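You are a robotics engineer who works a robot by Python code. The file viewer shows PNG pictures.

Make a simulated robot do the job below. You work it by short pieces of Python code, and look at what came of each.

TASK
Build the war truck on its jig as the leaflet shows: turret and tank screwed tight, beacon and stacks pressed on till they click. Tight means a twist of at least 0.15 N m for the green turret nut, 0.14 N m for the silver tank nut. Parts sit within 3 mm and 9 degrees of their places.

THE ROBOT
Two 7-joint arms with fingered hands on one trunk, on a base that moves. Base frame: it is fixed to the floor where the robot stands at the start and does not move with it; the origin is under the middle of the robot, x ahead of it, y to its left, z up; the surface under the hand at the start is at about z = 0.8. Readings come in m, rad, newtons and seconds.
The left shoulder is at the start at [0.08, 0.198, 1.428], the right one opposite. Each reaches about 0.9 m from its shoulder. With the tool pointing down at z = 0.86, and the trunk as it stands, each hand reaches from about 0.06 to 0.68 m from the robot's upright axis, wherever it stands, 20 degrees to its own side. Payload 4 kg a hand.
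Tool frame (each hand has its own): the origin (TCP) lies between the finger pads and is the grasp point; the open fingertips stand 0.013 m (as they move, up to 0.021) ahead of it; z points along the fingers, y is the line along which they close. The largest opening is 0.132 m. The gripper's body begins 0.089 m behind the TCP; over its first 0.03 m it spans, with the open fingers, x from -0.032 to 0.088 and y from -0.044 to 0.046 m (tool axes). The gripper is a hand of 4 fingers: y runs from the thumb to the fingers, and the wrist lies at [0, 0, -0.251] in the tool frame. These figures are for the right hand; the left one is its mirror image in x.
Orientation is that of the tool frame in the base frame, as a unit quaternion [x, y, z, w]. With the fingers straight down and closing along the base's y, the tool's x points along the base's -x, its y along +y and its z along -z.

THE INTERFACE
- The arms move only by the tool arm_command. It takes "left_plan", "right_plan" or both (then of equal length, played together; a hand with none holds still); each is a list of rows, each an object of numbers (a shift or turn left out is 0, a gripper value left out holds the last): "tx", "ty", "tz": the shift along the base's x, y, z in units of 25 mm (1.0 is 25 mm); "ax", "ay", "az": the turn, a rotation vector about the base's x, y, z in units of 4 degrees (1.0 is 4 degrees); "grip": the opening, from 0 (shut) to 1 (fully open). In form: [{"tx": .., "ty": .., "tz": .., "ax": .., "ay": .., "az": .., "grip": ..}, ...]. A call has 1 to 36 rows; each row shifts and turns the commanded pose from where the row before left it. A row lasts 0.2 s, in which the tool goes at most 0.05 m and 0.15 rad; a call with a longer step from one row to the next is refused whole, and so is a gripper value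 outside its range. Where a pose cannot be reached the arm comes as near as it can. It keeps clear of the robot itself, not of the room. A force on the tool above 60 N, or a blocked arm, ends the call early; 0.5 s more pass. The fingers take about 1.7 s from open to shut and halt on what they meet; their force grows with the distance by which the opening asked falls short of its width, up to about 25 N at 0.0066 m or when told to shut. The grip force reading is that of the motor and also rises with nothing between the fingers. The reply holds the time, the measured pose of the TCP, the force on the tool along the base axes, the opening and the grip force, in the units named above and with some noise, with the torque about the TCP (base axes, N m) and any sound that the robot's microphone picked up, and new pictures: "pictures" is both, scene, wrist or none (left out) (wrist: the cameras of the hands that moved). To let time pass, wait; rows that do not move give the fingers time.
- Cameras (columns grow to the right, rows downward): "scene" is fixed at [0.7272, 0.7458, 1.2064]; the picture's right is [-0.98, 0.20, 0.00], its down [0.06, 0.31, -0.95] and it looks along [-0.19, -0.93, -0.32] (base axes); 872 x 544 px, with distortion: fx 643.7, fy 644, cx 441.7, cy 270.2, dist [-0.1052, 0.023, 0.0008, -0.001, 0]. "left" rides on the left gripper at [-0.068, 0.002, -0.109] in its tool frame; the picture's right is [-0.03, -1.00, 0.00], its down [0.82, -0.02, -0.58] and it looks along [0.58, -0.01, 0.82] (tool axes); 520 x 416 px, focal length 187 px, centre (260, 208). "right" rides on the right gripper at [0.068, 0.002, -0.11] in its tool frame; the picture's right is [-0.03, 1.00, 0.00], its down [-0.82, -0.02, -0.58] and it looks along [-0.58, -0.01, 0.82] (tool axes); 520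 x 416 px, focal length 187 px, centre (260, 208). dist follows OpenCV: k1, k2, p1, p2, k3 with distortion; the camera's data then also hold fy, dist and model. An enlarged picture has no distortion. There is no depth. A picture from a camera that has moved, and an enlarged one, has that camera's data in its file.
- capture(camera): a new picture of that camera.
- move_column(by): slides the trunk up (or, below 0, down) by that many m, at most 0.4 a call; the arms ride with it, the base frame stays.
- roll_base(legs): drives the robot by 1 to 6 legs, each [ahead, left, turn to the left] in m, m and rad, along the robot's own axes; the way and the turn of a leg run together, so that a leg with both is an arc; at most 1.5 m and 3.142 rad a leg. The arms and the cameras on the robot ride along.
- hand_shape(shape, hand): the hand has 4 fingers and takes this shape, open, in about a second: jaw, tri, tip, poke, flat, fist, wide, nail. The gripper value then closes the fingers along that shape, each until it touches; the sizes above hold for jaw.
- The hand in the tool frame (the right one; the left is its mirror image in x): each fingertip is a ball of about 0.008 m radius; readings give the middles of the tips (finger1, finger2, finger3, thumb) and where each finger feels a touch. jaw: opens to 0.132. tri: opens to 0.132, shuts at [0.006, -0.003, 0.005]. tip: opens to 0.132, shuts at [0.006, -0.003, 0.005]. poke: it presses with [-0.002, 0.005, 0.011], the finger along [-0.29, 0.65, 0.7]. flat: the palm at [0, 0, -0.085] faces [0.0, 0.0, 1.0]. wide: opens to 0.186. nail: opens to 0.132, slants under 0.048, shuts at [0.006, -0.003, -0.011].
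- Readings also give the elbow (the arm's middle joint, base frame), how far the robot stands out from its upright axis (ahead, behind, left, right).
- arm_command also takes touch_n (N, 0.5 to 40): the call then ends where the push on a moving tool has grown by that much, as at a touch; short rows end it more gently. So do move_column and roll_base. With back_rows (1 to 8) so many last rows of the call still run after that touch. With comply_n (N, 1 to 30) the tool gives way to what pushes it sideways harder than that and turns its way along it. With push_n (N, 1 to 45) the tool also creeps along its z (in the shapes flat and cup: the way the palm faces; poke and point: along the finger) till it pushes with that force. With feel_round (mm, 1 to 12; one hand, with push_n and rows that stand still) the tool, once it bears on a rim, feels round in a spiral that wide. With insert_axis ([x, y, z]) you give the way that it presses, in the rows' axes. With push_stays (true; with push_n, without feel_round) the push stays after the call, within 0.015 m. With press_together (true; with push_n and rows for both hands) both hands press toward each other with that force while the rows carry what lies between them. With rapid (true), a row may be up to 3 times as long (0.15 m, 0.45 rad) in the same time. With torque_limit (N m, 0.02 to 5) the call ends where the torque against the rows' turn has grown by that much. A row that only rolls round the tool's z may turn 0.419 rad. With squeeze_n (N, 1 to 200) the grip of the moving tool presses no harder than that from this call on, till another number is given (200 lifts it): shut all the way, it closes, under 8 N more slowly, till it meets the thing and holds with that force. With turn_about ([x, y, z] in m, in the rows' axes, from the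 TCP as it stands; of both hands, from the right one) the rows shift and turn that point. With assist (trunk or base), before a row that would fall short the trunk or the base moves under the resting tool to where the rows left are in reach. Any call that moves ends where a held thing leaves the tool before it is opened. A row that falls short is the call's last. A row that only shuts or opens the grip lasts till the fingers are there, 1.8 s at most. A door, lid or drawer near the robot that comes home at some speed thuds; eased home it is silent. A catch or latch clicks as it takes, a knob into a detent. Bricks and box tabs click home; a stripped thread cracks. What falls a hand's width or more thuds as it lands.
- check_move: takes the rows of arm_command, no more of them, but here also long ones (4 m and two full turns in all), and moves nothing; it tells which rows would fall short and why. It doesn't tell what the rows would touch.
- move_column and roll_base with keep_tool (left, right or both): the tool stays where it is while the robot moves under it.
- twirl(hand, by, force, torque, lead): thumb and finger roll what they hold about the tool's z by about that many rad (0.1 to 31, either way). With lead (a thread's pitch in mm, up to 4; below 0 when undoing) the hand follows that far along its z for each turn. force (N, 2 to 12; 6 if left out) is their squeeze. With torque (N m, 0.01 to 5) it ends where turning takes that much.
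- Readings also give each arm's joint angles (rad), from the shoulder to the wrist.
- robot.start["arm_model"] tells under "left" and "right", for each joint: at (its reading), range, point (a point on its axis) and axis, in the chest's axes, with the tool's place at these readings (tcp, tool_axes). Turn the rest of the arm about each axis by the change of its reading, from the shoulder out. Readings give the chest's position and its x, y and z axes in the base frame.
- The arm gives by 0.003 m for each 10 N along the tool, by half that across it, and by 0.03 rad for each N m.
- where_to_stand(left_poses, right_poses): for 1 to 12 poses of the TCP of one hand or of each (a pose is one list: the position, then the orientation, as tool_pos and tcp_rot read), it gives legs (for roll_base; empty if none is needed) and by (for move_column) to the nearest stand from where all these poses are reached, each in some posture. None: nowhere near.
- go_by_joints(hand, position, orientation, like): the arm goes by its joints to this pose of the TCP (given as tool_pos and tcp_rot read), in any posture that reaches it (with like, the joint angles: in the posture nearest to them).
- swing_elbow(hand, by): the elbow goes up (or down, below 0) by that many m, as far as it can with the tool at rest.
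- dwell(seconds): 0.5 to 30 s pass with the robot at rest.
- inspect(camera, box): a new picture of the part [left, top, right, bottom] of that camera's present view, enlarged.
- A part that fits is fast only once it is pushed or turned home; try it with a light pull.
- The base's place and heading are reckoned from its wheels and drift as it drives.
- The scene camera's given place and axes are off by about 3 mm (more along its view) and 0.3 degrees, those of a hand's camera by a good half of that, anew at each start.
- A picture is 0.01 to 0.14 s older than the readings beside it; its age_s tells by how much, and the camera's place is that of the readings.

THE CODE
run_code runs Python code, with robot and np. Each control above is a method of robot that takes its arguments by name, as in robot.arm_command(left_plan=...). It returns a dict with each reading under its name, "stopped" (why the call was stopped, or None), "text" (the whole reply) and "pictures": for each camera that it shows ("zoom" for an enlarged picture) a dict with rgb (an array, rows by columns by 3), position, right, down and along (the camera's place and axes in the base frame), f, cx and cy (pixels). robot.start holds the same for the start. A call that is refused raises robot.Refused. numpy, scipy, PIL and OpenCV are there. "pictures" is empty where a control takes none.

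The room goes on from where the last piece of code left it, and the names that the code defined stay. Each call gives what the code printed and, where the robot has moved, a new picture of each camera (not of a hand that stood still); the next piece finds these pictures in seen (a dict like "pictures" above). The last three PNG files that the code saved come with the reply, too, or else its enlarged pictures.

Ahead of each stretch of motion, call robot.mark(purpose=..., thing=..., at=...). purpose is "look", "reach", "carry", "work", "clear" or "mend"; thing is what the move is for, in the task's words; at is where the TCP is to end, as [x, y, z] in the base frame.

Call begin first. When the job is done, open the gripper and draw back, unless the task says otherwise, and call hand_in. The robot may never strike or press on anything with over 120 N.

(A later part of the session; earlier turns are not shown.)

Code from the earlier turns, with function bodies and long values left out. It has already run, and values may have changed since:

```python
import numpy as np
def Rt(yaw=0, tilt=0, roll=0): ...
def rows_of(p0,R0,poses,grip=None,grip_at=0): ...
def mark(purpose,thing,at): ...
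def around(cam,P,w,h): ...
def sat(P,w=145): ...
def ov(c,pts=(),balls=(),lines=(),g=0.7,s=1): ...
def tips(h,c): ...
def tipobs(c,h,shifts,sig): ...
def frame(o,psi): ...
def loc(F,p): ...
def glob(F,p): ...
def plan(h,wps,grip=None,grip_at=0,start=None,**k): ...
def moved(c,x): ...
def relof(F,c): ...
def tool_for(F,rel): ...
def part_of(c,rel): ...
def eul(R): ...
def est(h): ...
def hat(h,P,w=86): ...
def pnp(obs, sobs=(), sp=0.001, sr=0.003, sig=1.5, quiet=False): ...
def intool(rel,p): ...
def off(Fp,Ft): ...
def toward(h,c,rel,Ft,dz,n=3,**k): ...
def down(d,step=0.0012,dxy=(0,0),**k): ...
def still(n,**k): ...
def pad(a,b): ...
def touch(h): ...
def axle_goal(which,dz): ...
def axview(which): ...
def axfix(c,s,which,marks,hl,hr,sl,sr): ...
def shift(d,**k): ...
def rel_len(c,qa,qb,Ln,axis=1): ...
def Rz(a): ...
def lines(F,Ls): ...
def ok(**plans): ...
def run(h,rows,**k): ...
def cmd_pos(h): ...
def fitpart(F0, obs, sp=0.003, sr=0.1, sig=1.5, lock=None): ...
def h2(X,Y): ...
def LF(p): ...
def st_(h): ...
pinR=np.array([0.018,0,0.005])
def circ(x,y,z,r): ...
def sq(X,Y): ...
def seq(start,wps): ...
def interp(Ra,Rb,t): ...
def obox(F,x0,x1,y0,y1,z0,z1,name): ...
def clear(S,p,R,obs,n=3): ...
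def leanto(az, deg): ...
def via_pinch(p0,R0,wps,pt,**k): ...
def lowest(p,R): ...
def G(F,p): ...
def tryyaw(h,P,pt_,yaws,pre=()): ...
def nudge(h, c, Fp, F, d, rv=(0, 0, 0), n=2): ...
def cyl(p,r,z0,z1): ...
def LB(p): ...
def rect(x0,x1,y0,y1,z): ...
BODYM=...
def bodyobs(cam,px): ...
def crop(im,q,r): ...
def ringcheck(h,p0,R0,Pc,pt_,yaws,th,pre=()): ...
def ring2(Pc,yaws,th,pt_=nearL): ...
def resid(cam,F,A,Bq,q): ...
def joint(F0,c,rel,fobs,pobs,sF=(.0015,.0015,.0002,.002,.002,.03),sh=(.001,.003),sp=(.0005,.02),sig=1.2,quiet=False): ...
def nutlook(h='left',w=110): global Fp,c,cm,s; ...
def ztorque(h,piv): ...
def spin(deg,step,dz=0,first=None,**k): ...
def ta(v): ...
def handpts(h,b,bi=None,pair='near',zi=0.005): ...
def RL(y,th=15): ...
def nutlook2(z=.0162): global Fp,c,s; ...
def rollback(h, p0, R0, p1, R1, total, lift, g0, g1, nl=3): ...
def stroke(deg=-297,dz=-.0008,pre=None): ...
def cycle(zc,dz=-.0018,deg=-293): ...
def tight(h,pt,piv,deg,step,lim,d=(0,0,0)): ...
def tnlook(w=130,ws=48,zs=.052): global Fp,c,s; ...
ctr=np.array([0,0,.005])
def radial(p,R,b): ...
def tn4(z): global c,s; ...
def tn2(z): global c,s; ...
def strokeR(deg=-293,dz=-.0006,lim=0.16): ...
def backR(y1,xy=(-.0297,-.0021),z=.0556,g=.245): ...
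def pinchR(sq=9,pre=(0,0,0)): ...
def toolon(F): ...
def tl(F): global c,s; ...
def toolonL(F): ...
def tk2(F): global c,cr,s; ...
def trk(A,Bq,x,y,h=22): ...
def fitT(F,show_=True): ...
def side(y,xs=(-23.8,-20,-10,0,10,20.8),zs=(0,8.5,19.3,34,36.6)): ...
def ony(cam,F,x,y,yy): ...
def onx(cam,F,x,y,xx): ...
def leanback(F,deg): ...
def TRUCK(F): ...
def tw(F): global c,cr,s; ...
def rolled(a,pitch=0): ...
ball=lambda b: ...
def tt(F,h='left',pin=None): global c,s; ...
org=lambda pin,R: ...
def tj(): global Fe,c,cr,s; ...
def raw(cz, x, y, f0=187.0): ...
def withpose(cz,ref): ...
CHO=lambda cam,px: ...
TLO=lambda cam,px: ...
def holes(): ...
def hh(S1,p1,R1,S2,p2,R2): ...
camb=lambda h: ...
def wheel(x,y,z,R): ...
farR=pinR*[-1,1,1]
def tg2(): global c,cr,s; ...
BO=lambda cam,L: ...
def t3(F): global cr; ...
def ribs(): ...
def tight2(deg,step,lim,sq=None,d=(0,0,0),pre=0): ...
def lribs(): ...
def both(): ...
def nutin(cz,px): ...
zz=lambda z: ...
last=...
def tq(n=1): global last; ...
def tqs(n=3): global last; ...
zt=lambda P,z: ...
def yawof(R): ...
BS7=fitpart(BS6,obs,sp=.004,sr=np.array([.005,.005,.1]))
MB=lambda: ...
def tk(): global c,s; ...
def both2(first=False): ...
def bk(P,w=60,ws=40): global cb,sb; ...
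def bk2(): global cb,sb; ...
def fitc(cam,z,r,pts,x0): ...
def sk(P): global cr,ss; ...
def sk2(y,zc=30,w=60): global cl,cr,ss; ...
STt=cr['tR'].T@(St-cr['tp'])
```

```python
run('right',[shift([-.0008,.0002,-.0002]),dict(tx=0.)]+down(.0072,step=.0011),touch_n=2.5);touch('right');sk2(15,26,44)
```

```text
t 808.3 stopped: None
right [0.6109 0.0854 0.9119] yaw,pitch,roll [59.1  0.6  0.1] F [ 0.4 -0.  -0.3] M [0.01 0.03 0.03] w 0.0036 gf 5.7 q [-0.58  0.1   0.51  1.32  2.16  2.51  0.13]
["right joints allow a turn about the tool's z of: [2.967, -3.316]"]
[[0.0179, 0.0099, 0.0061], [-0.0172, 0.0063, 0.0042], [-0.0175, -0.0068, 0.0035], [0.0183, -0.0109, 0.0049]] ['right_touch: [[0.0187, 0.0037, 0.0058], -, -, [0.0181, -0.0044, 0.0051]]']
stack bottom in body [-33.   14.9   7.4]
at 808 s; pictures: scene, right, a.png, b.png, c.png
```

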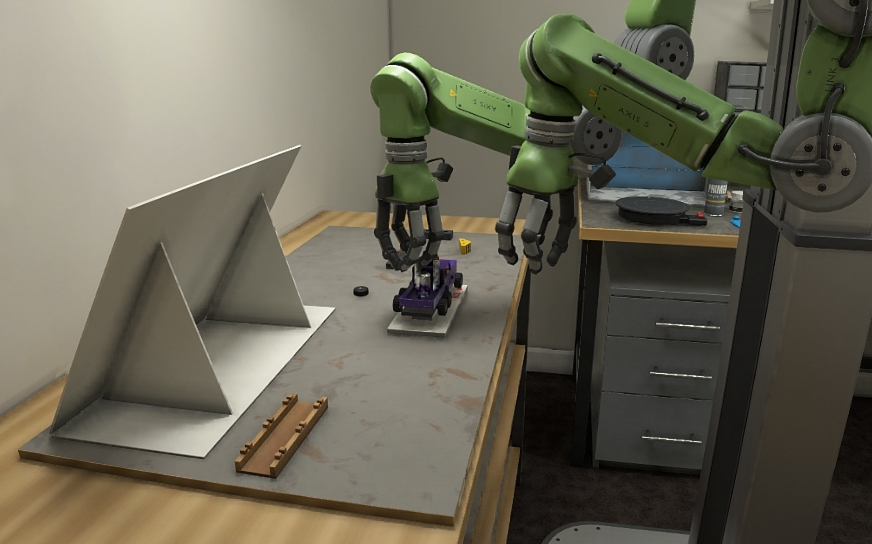

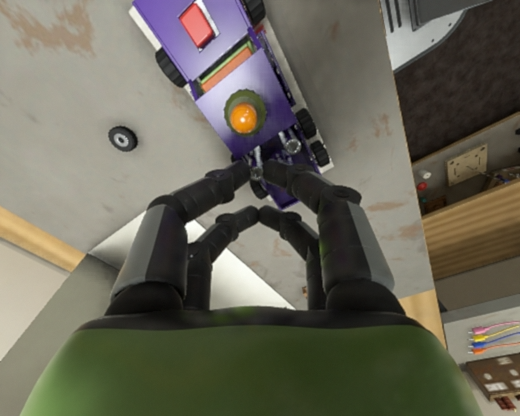

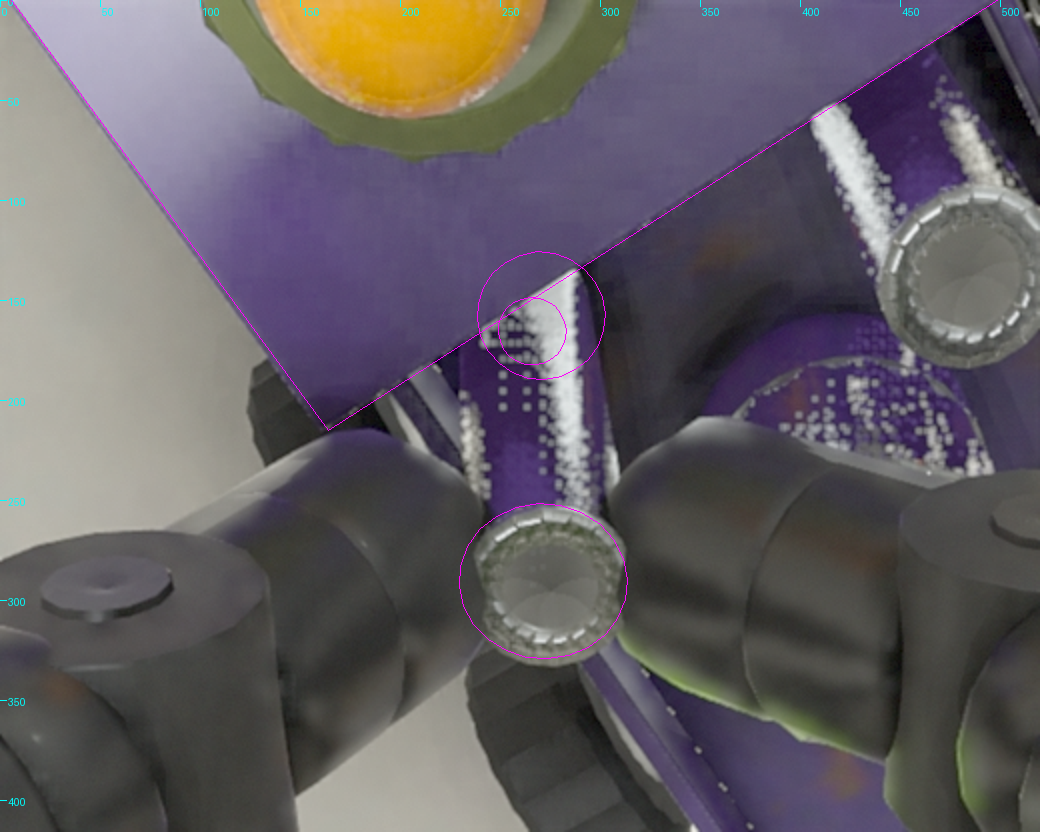

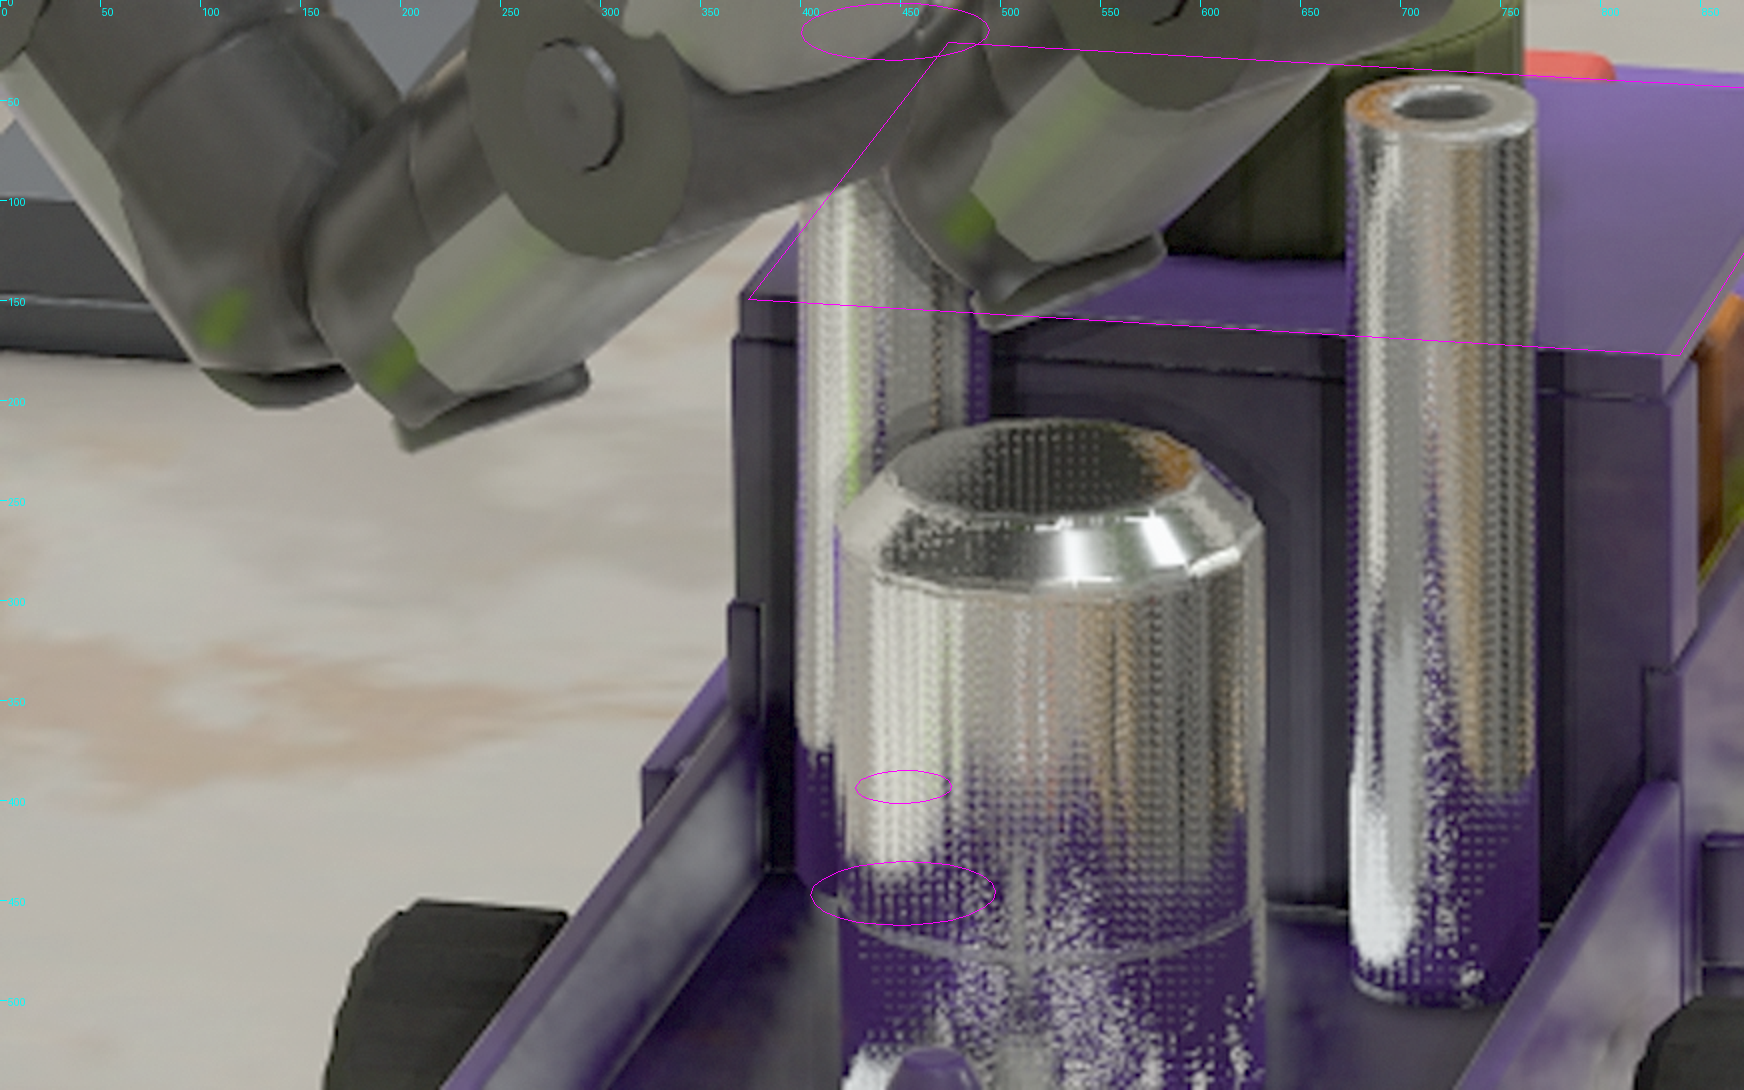

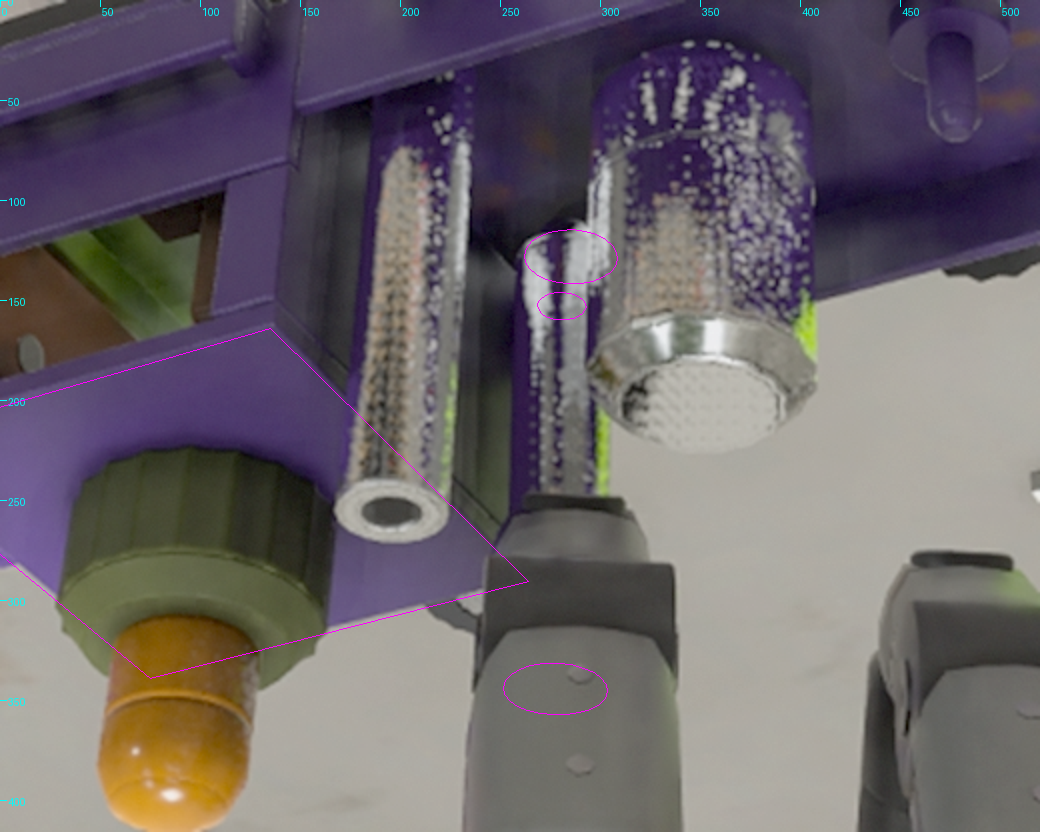

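```python
mark('work','stack',cmd_pos('right')-[0,0,.004])
p0,R0=st_('right');pp=p0+R0@STt
ps=via_pinch(p0,R0,[(pp-[0,0,.0016],Rz(4)@R0)],STt,n=2,ease=False)
run('right',rows_of(p0,R0,ps)+down(.0036,step=.0006),touch_n=8,squeeze_n=9);touch('right');sk2(15,26,44)
```

```text
t 810.2 stopped: None
right [0.6089 0.0851 0.9079] yaw,pitch,roll [62.9  0.7  0.1] F [ 0.2 -0.3  1.6] M [-0.    0.03  0.01] w 0.0036 gf 9.4 q [-0.58  0.09  0.51  1.31  2.17  2.49  0.08]
["right joints allow a turn about the tool's z of: [2.967, -3.316]", 'heard: snap']
[[0.0186, 0.0088, 0.0055], [-0.0172, 0.0063, 0.0042], [-0.0175, -0.0068, 0.0035], [0.0183, -0.0109, 0.0049]] ['right_touch: [[0.0189, 0.0046, 0.0053], -, -, [0.0189, -0.0061, 0.0056]]']
stack bottom in body [-32.   14.8   3.1]
at 810 s; pictures: scene, right, a.png, b.png, c.png
```

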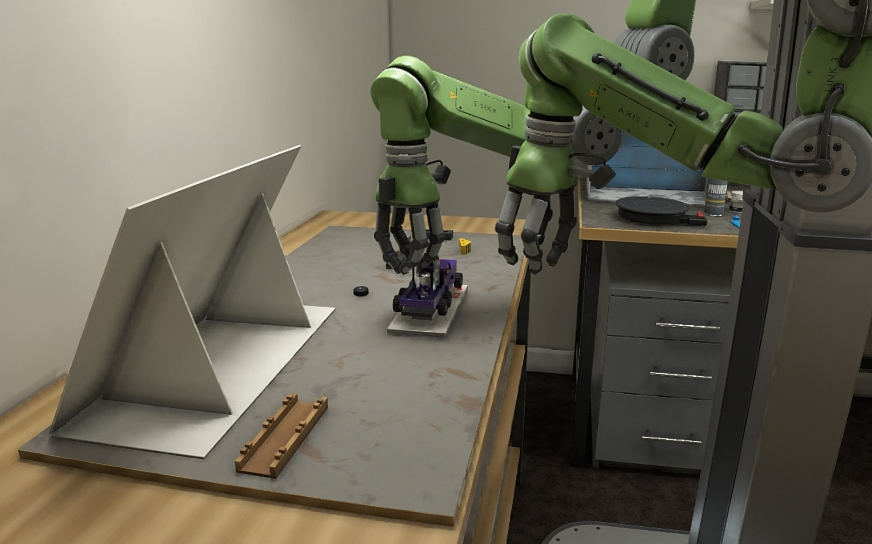

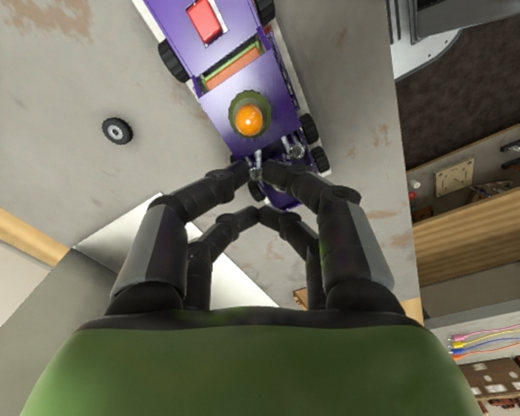

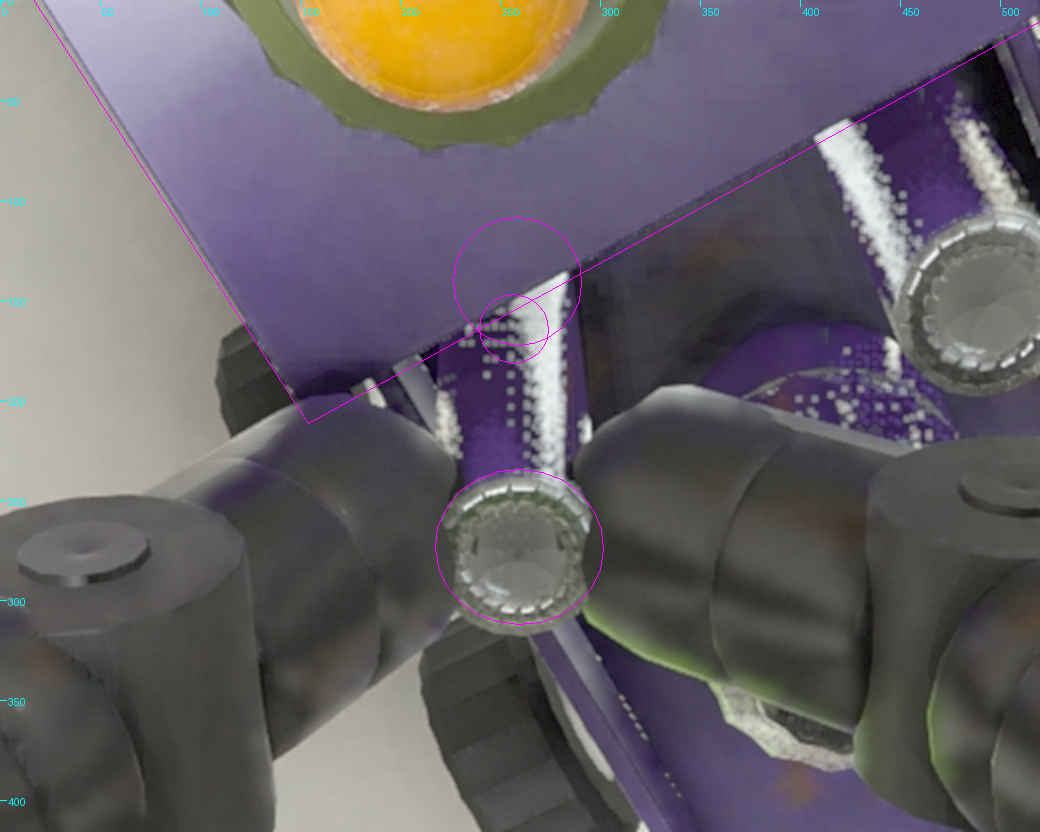

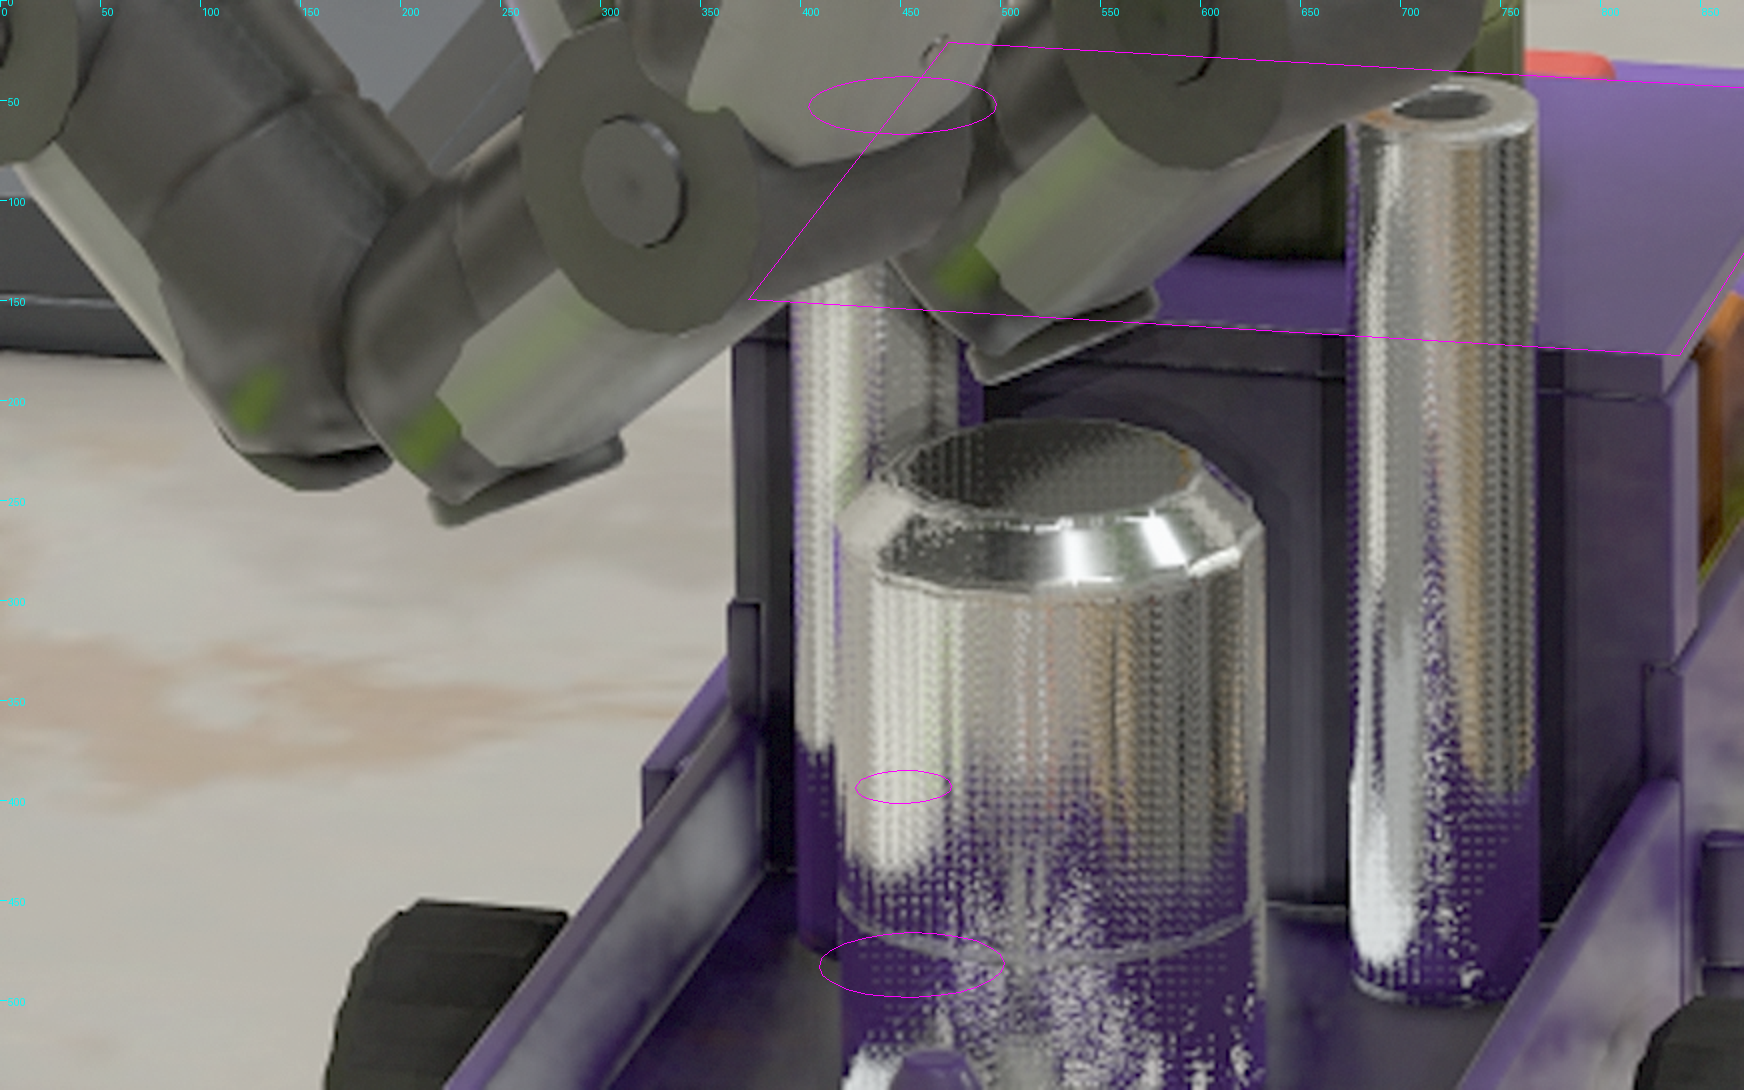

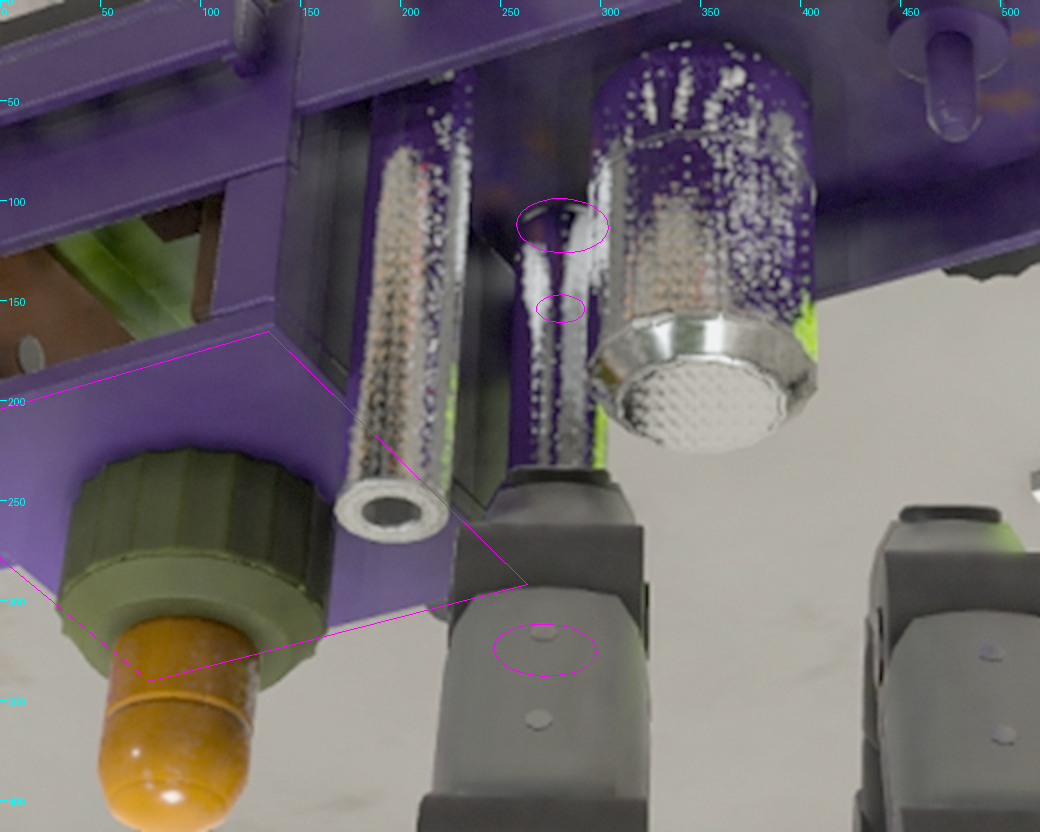

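```python
mark('work','stack',cmd_pos('right')+[0,0,.0024])
run('right',[shift([0,0,.001]),shift([0,0,.0009]),shift([0,0,.0005])]+still(4),touch_n=3.8);touch('right');print(last.get('right_mean force'))
ss=sat(G(BS7,[-32,15,26]),44);ov(ss,s=1,g=.6).save('a.png')
PLs=sat(np.array([.705,-.25,.83]),50);ov(PLs,s=2,g=.6).save('b.png');print(farR,pinR,ctr)
```

```text
t 811.8 stopped: None
right [0.609  0.0865 0.9086] yaw,pitch,roll [62.9  0.7  0.1] F [-1.5  0.4 -2.3] M [ 0.04 -0.03  0.01] w 0.0036 gf 8.8 q [-0.58  0.09  0.51  1.31  2.17  2.49  0.08]
["right joints allow a turn about the tool's z of: [2.967, -3.316]"]
[[0.0186, 0.0088, 0.0055], [-0.0172, 0.0063, 0.0042], [-0.0175, -0.0068, 0.0035], [0.0183, -0.0109, 0.0049]] ['right_touch: [[0.0184, 0.0039, 0.0049], -, -, [0.0191, -0.0056, 0.0051]]']
[-0.12, -0.51, -2.05]
[-0.018  0.     0.005] [0.018 0.    0.005] [0.    0.    0.005]
at 812 s; pictures: scene, a.png, b.png
```

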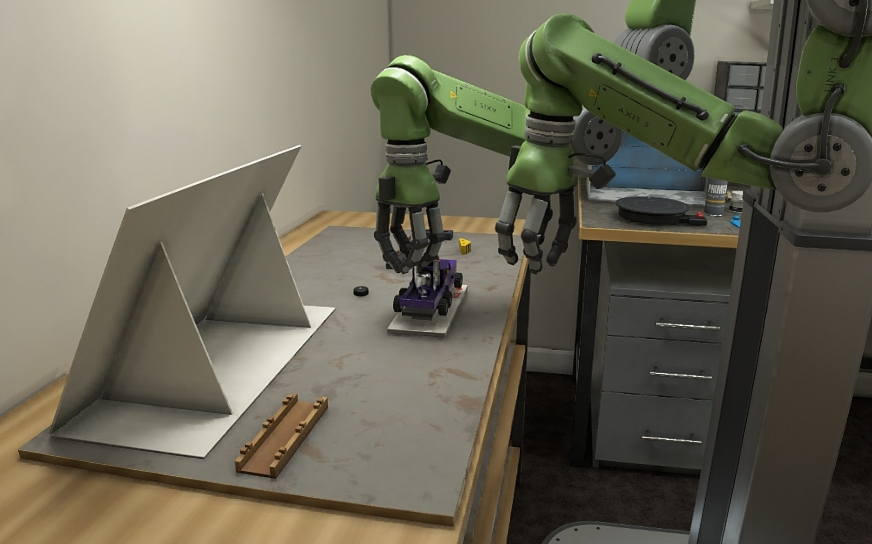

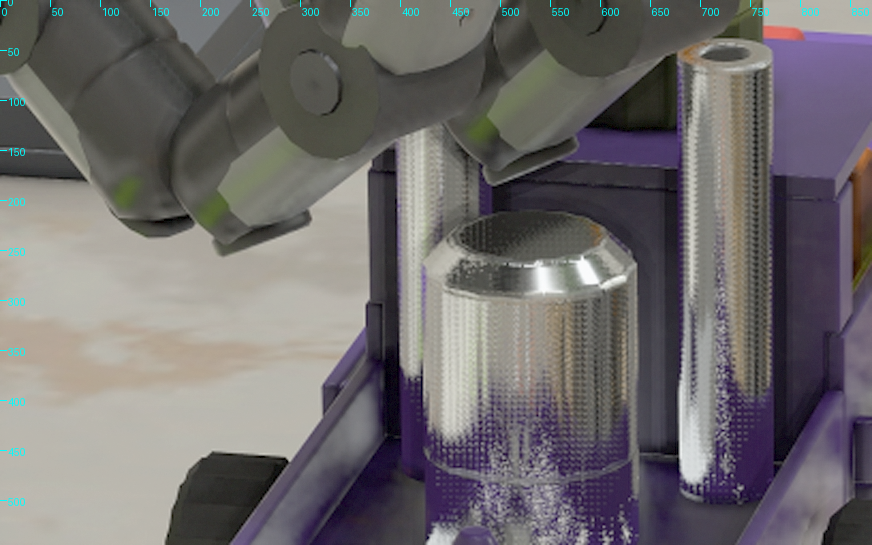

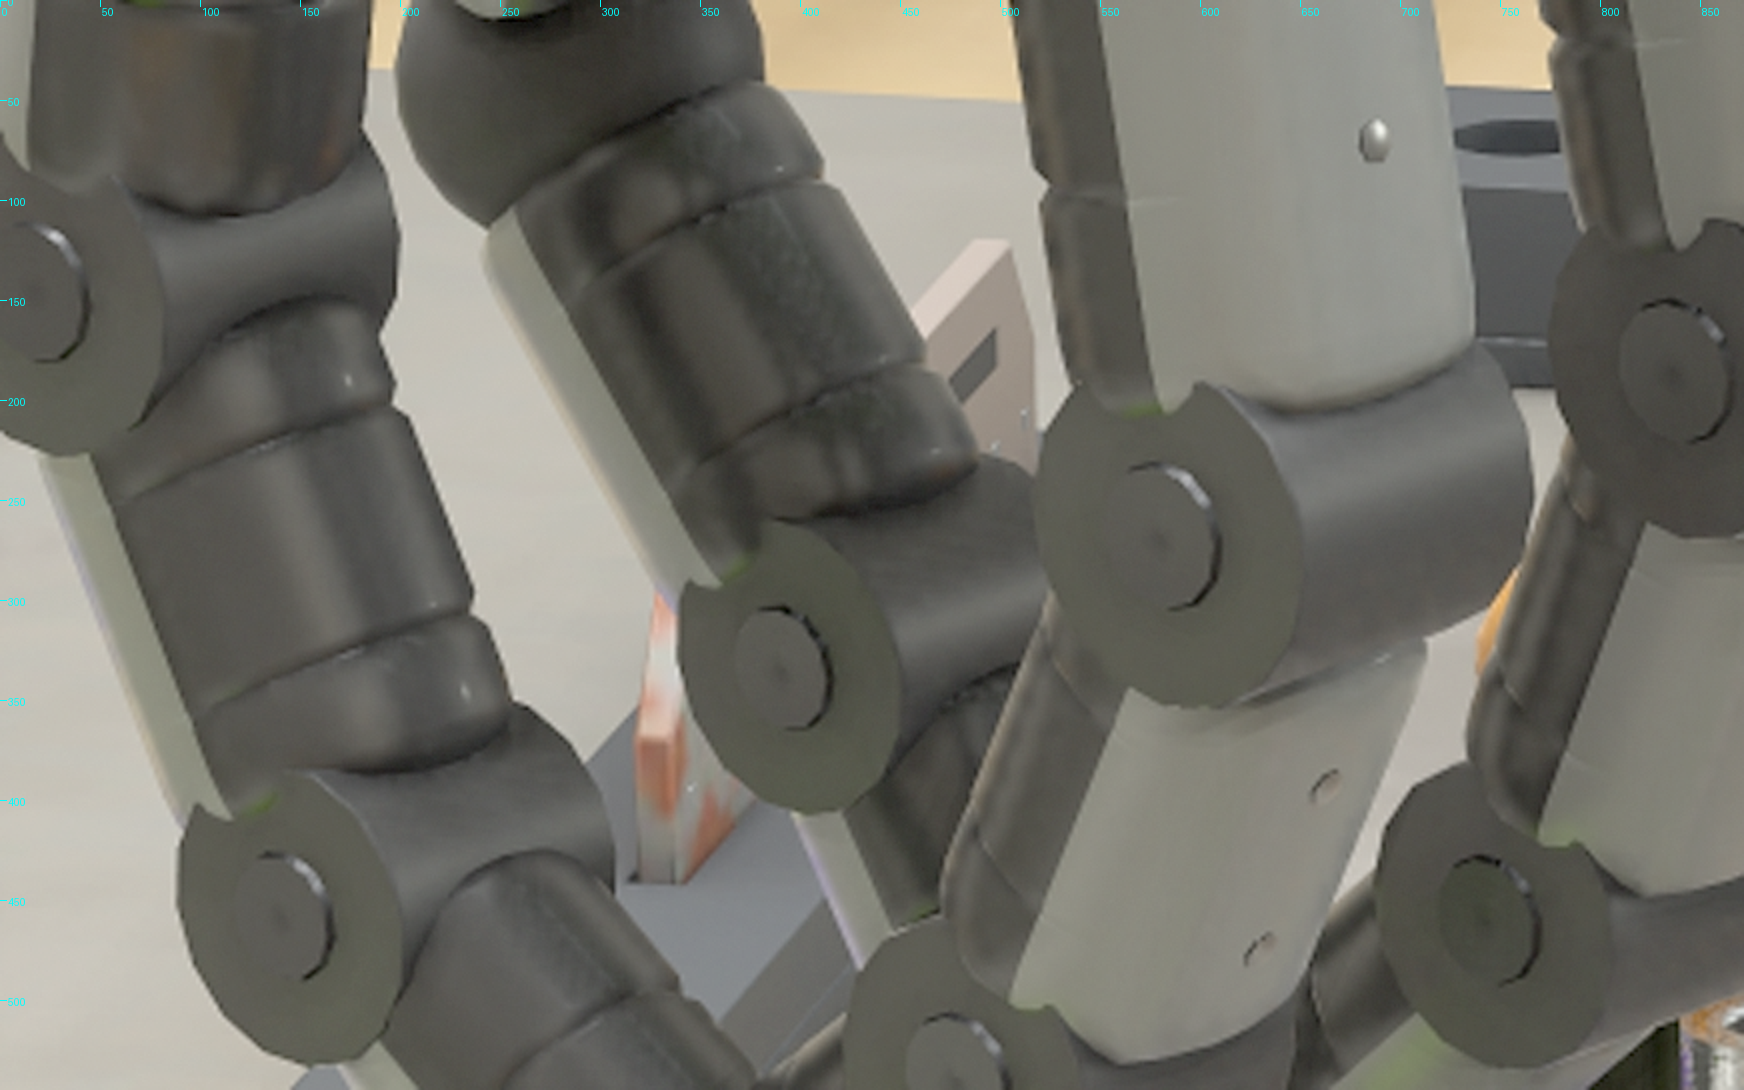

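```python
p0,R0=st_('right');pp=p0+R0@pinR
R1=Rt(90,0);W1=G(BS7,[-20,29.3,80])
ps=via_pinch(p0,R0,[(pp+[0,0,.024],R0),(W1,R1)],pinR,speed=.011,wspeed=.12,rad=.008)
ps=[(p0+[0,0,.0012],R0)]+ps
mark('clear','stack',ps[-1][0])
run('right',[shift([0,0,-.0004],grip=.016/.132),shift([0,0,.0004])]+rows_of(p0,R0,ps)+still(1),squeeze_n=4);touch('right')
cr=hat('right',G(BS7,[8,27,8]),110);PLr=hat('right',np.array([.705,-.25,.83]),120);PLs=sat(np.array([.705,-.25,.83]),50)
PK=lambda sy:rect(-17.4,28.1,sy*25.5,sy*29.2,8.5)
ov(cr,s=2,g=.7,lines=lines(BS7,BODYM[:2]+PK(1))).save('a.png');ov(PLs,s=2,g=.6).save('b.png')
cl=hat('left',G(BS7,[15,-27,18]),75);ov(cl,s=2,g=.6,lines=lines(BS7,BODYM[:2]+PK(-1))).save('c.png')
```

```text
t 815.2 stopped: None
right [0.6154 0.0736 0.9402] yaw,pitch,roll [90.1  0.1  0.2] F [-0.4 -0.1 -0.4] M [-0.05 -0.02  0.03] w 0.0168 gf 0.1 q [-0.55  0.02  0.73  1.22  2.1   2.59 -0.5 ]
["right joints allow a turn about the tool's z of: [3.665, -2.793]"]
[[0.0175, 0.016, 0.0043], [-0.0181, 0.0156, 0.0055], [-0.0178, -0.0163, 0.0052], [0.0194, -0.0157, 0.0053]] []
at 815 s; pictures: scene, right, a.png, b.png, c.png
```

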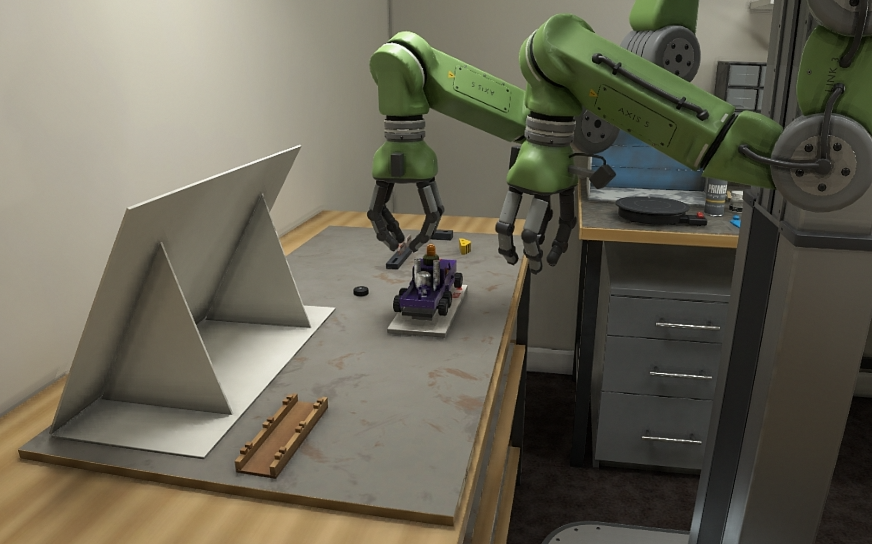

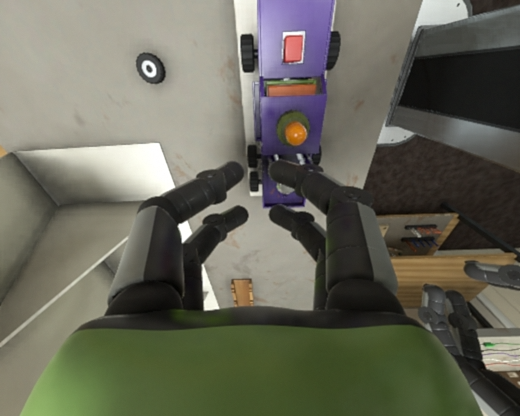

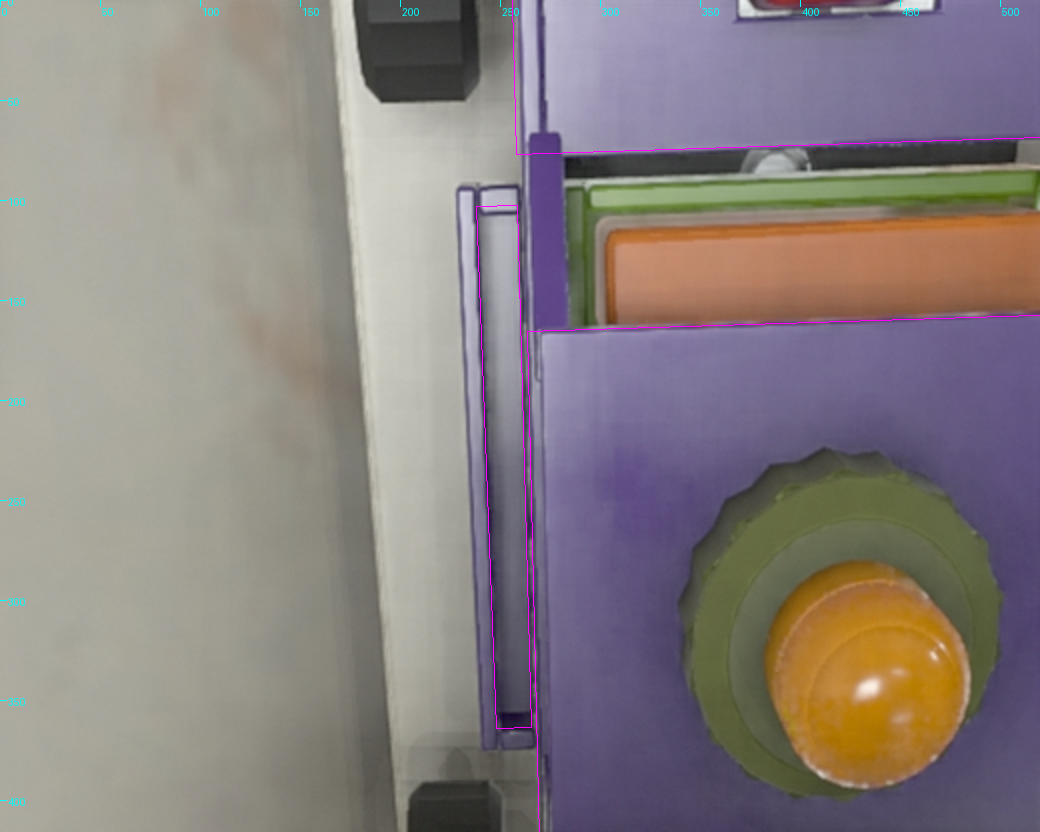

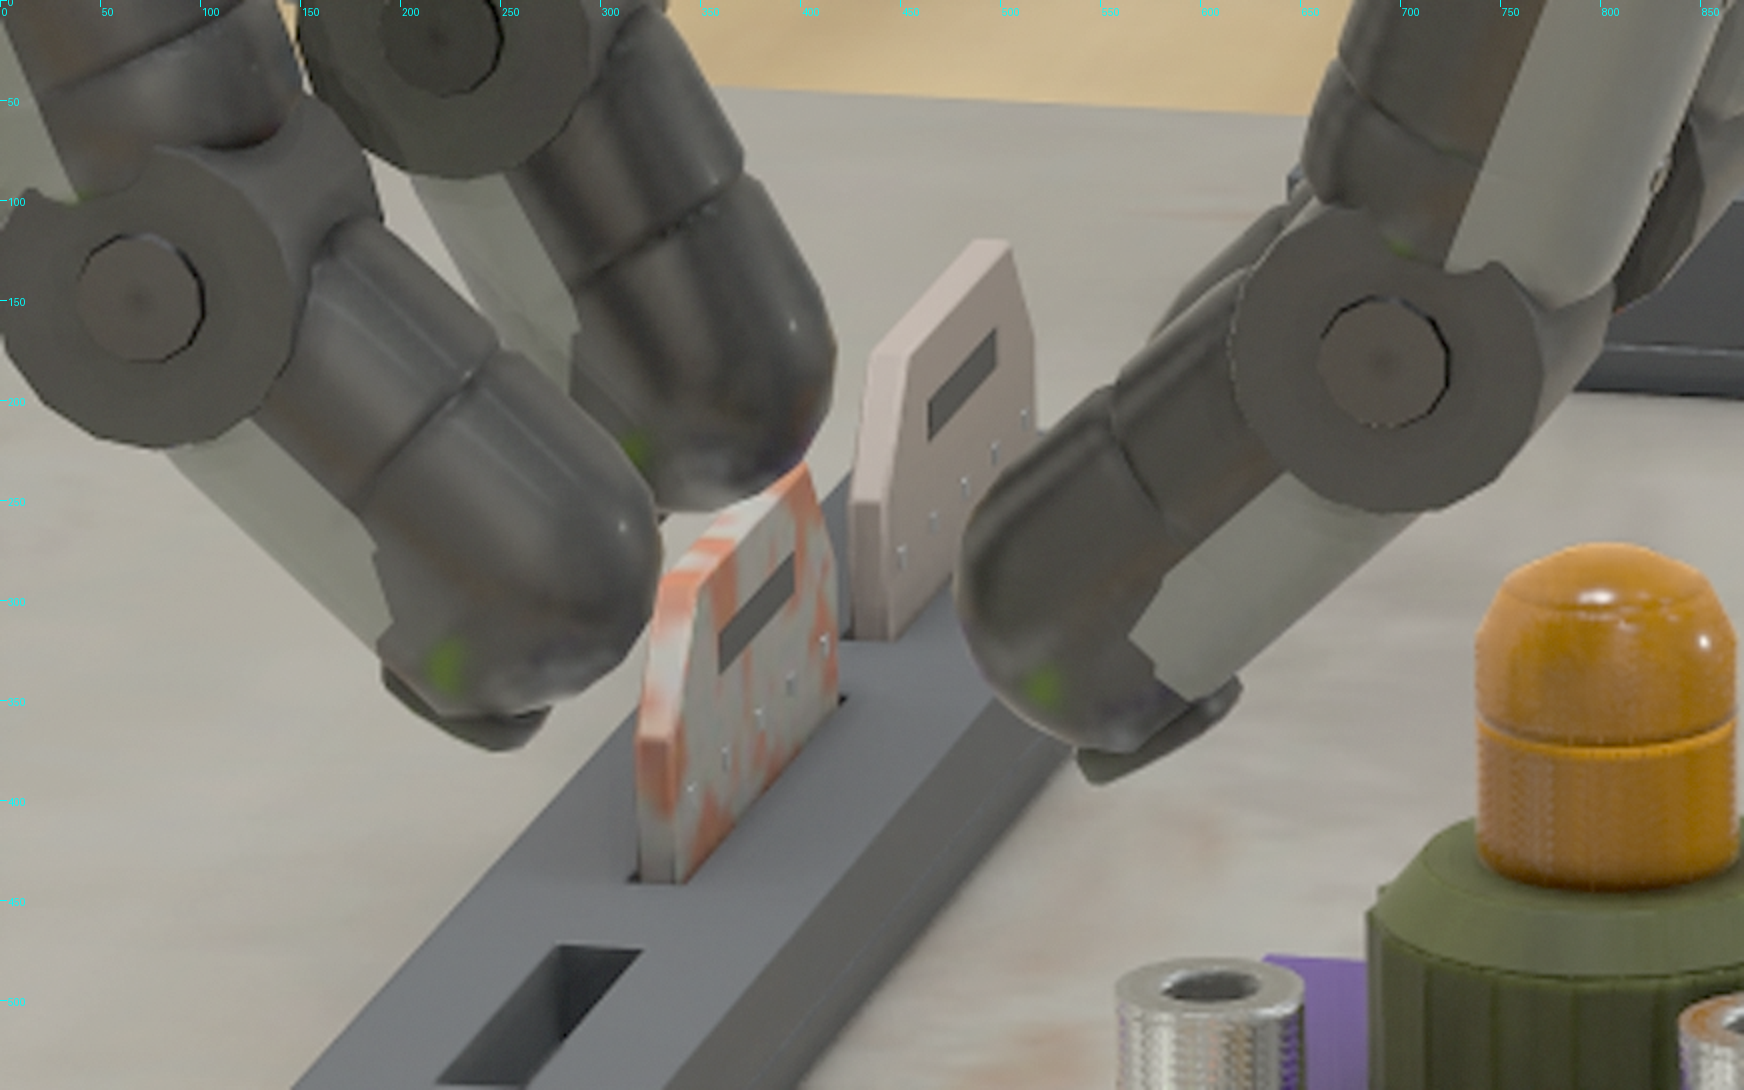

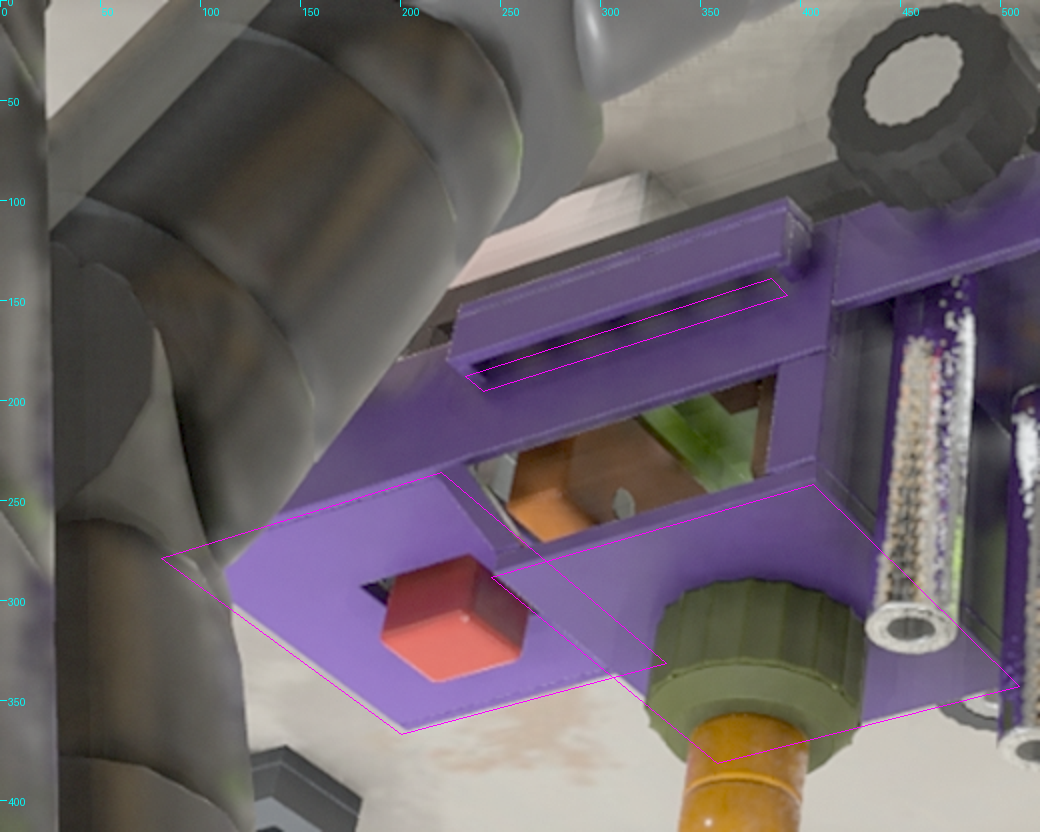

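```python
p0,R0=st_('right');pp=p0+R0@farR
PB=np.array([.705,-.2935,.8345]);R1=Rt(90,0)
ps=via_pinch(p0,R0,[(np.array([.66,-.02,.935]),R1),(PB+[0,.01,.06],R1),(PB+[0,0,.024],R1)],farR,speed=.03,wspeed=.12,rad=[.05,.03,0])
OB=TRUCK(BS7)+[obox(BS7,-.007,.007,-.007,.007,.05,.067,'beacon'),obox(BS7,-.037,-.027,-.02,.02,0,.0513,'stacks')]
print(len(ps),sorted(clear(handpts('right',.016),p,R,OB,1)[0] for p,R in ps)[:2])
mark('reach','armour plate',ps[-1][0])
run('right',rows_of(p0,R0,ps)+still(2));touch('right')
cr=hat('right',np.array([.705,-.255,.835]),90);ss=sat(np.array([.705,-.26,.84]),50)
Bl=[(t,.008) for t in tips('right',cr)]
ov(cr,s=2,g=.7,balls=Bl,pts=[PB]).save('a.png');ov(ss,s=2,g=.6,balls=Bl,pts=[PB]).save('b.png')
s=sat(G(BS7,[-20,0,25]),110);ov(s,s=2,g=.6).save('c.png')
```

```text
17 [(np.float64(6.5), 'beacon', [21.0, 22.0, 11.0]), (np.float64(11.4), 'beacon', [15.0, 22.0, 11.0])]
t 819.7 stopped: None
right [ 0.7059 -0.3123  0.8639] yaw,pitch,roll [89.9 -0.6  0. ] F [0.4 0.4 0.2] M [ 0.01 -0.05 -0.01] w 0.0168 gf 0.0 q [ 0.33  0.24  0.5   0.98  2.41  2.12 -1.05]
["right joints allow a turn about the tool's z of: [4.014, -2.094]"]
[[0.0175, 0.016, 0.0043], [-0.0181, 0.0156, 0.0055], [-0.0178, -0.0163, 0.0052], [0.0194, -0.0157, 0.0053]] []
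at 820 s; pictures: scene, right, a.png, b.png, c.png
```

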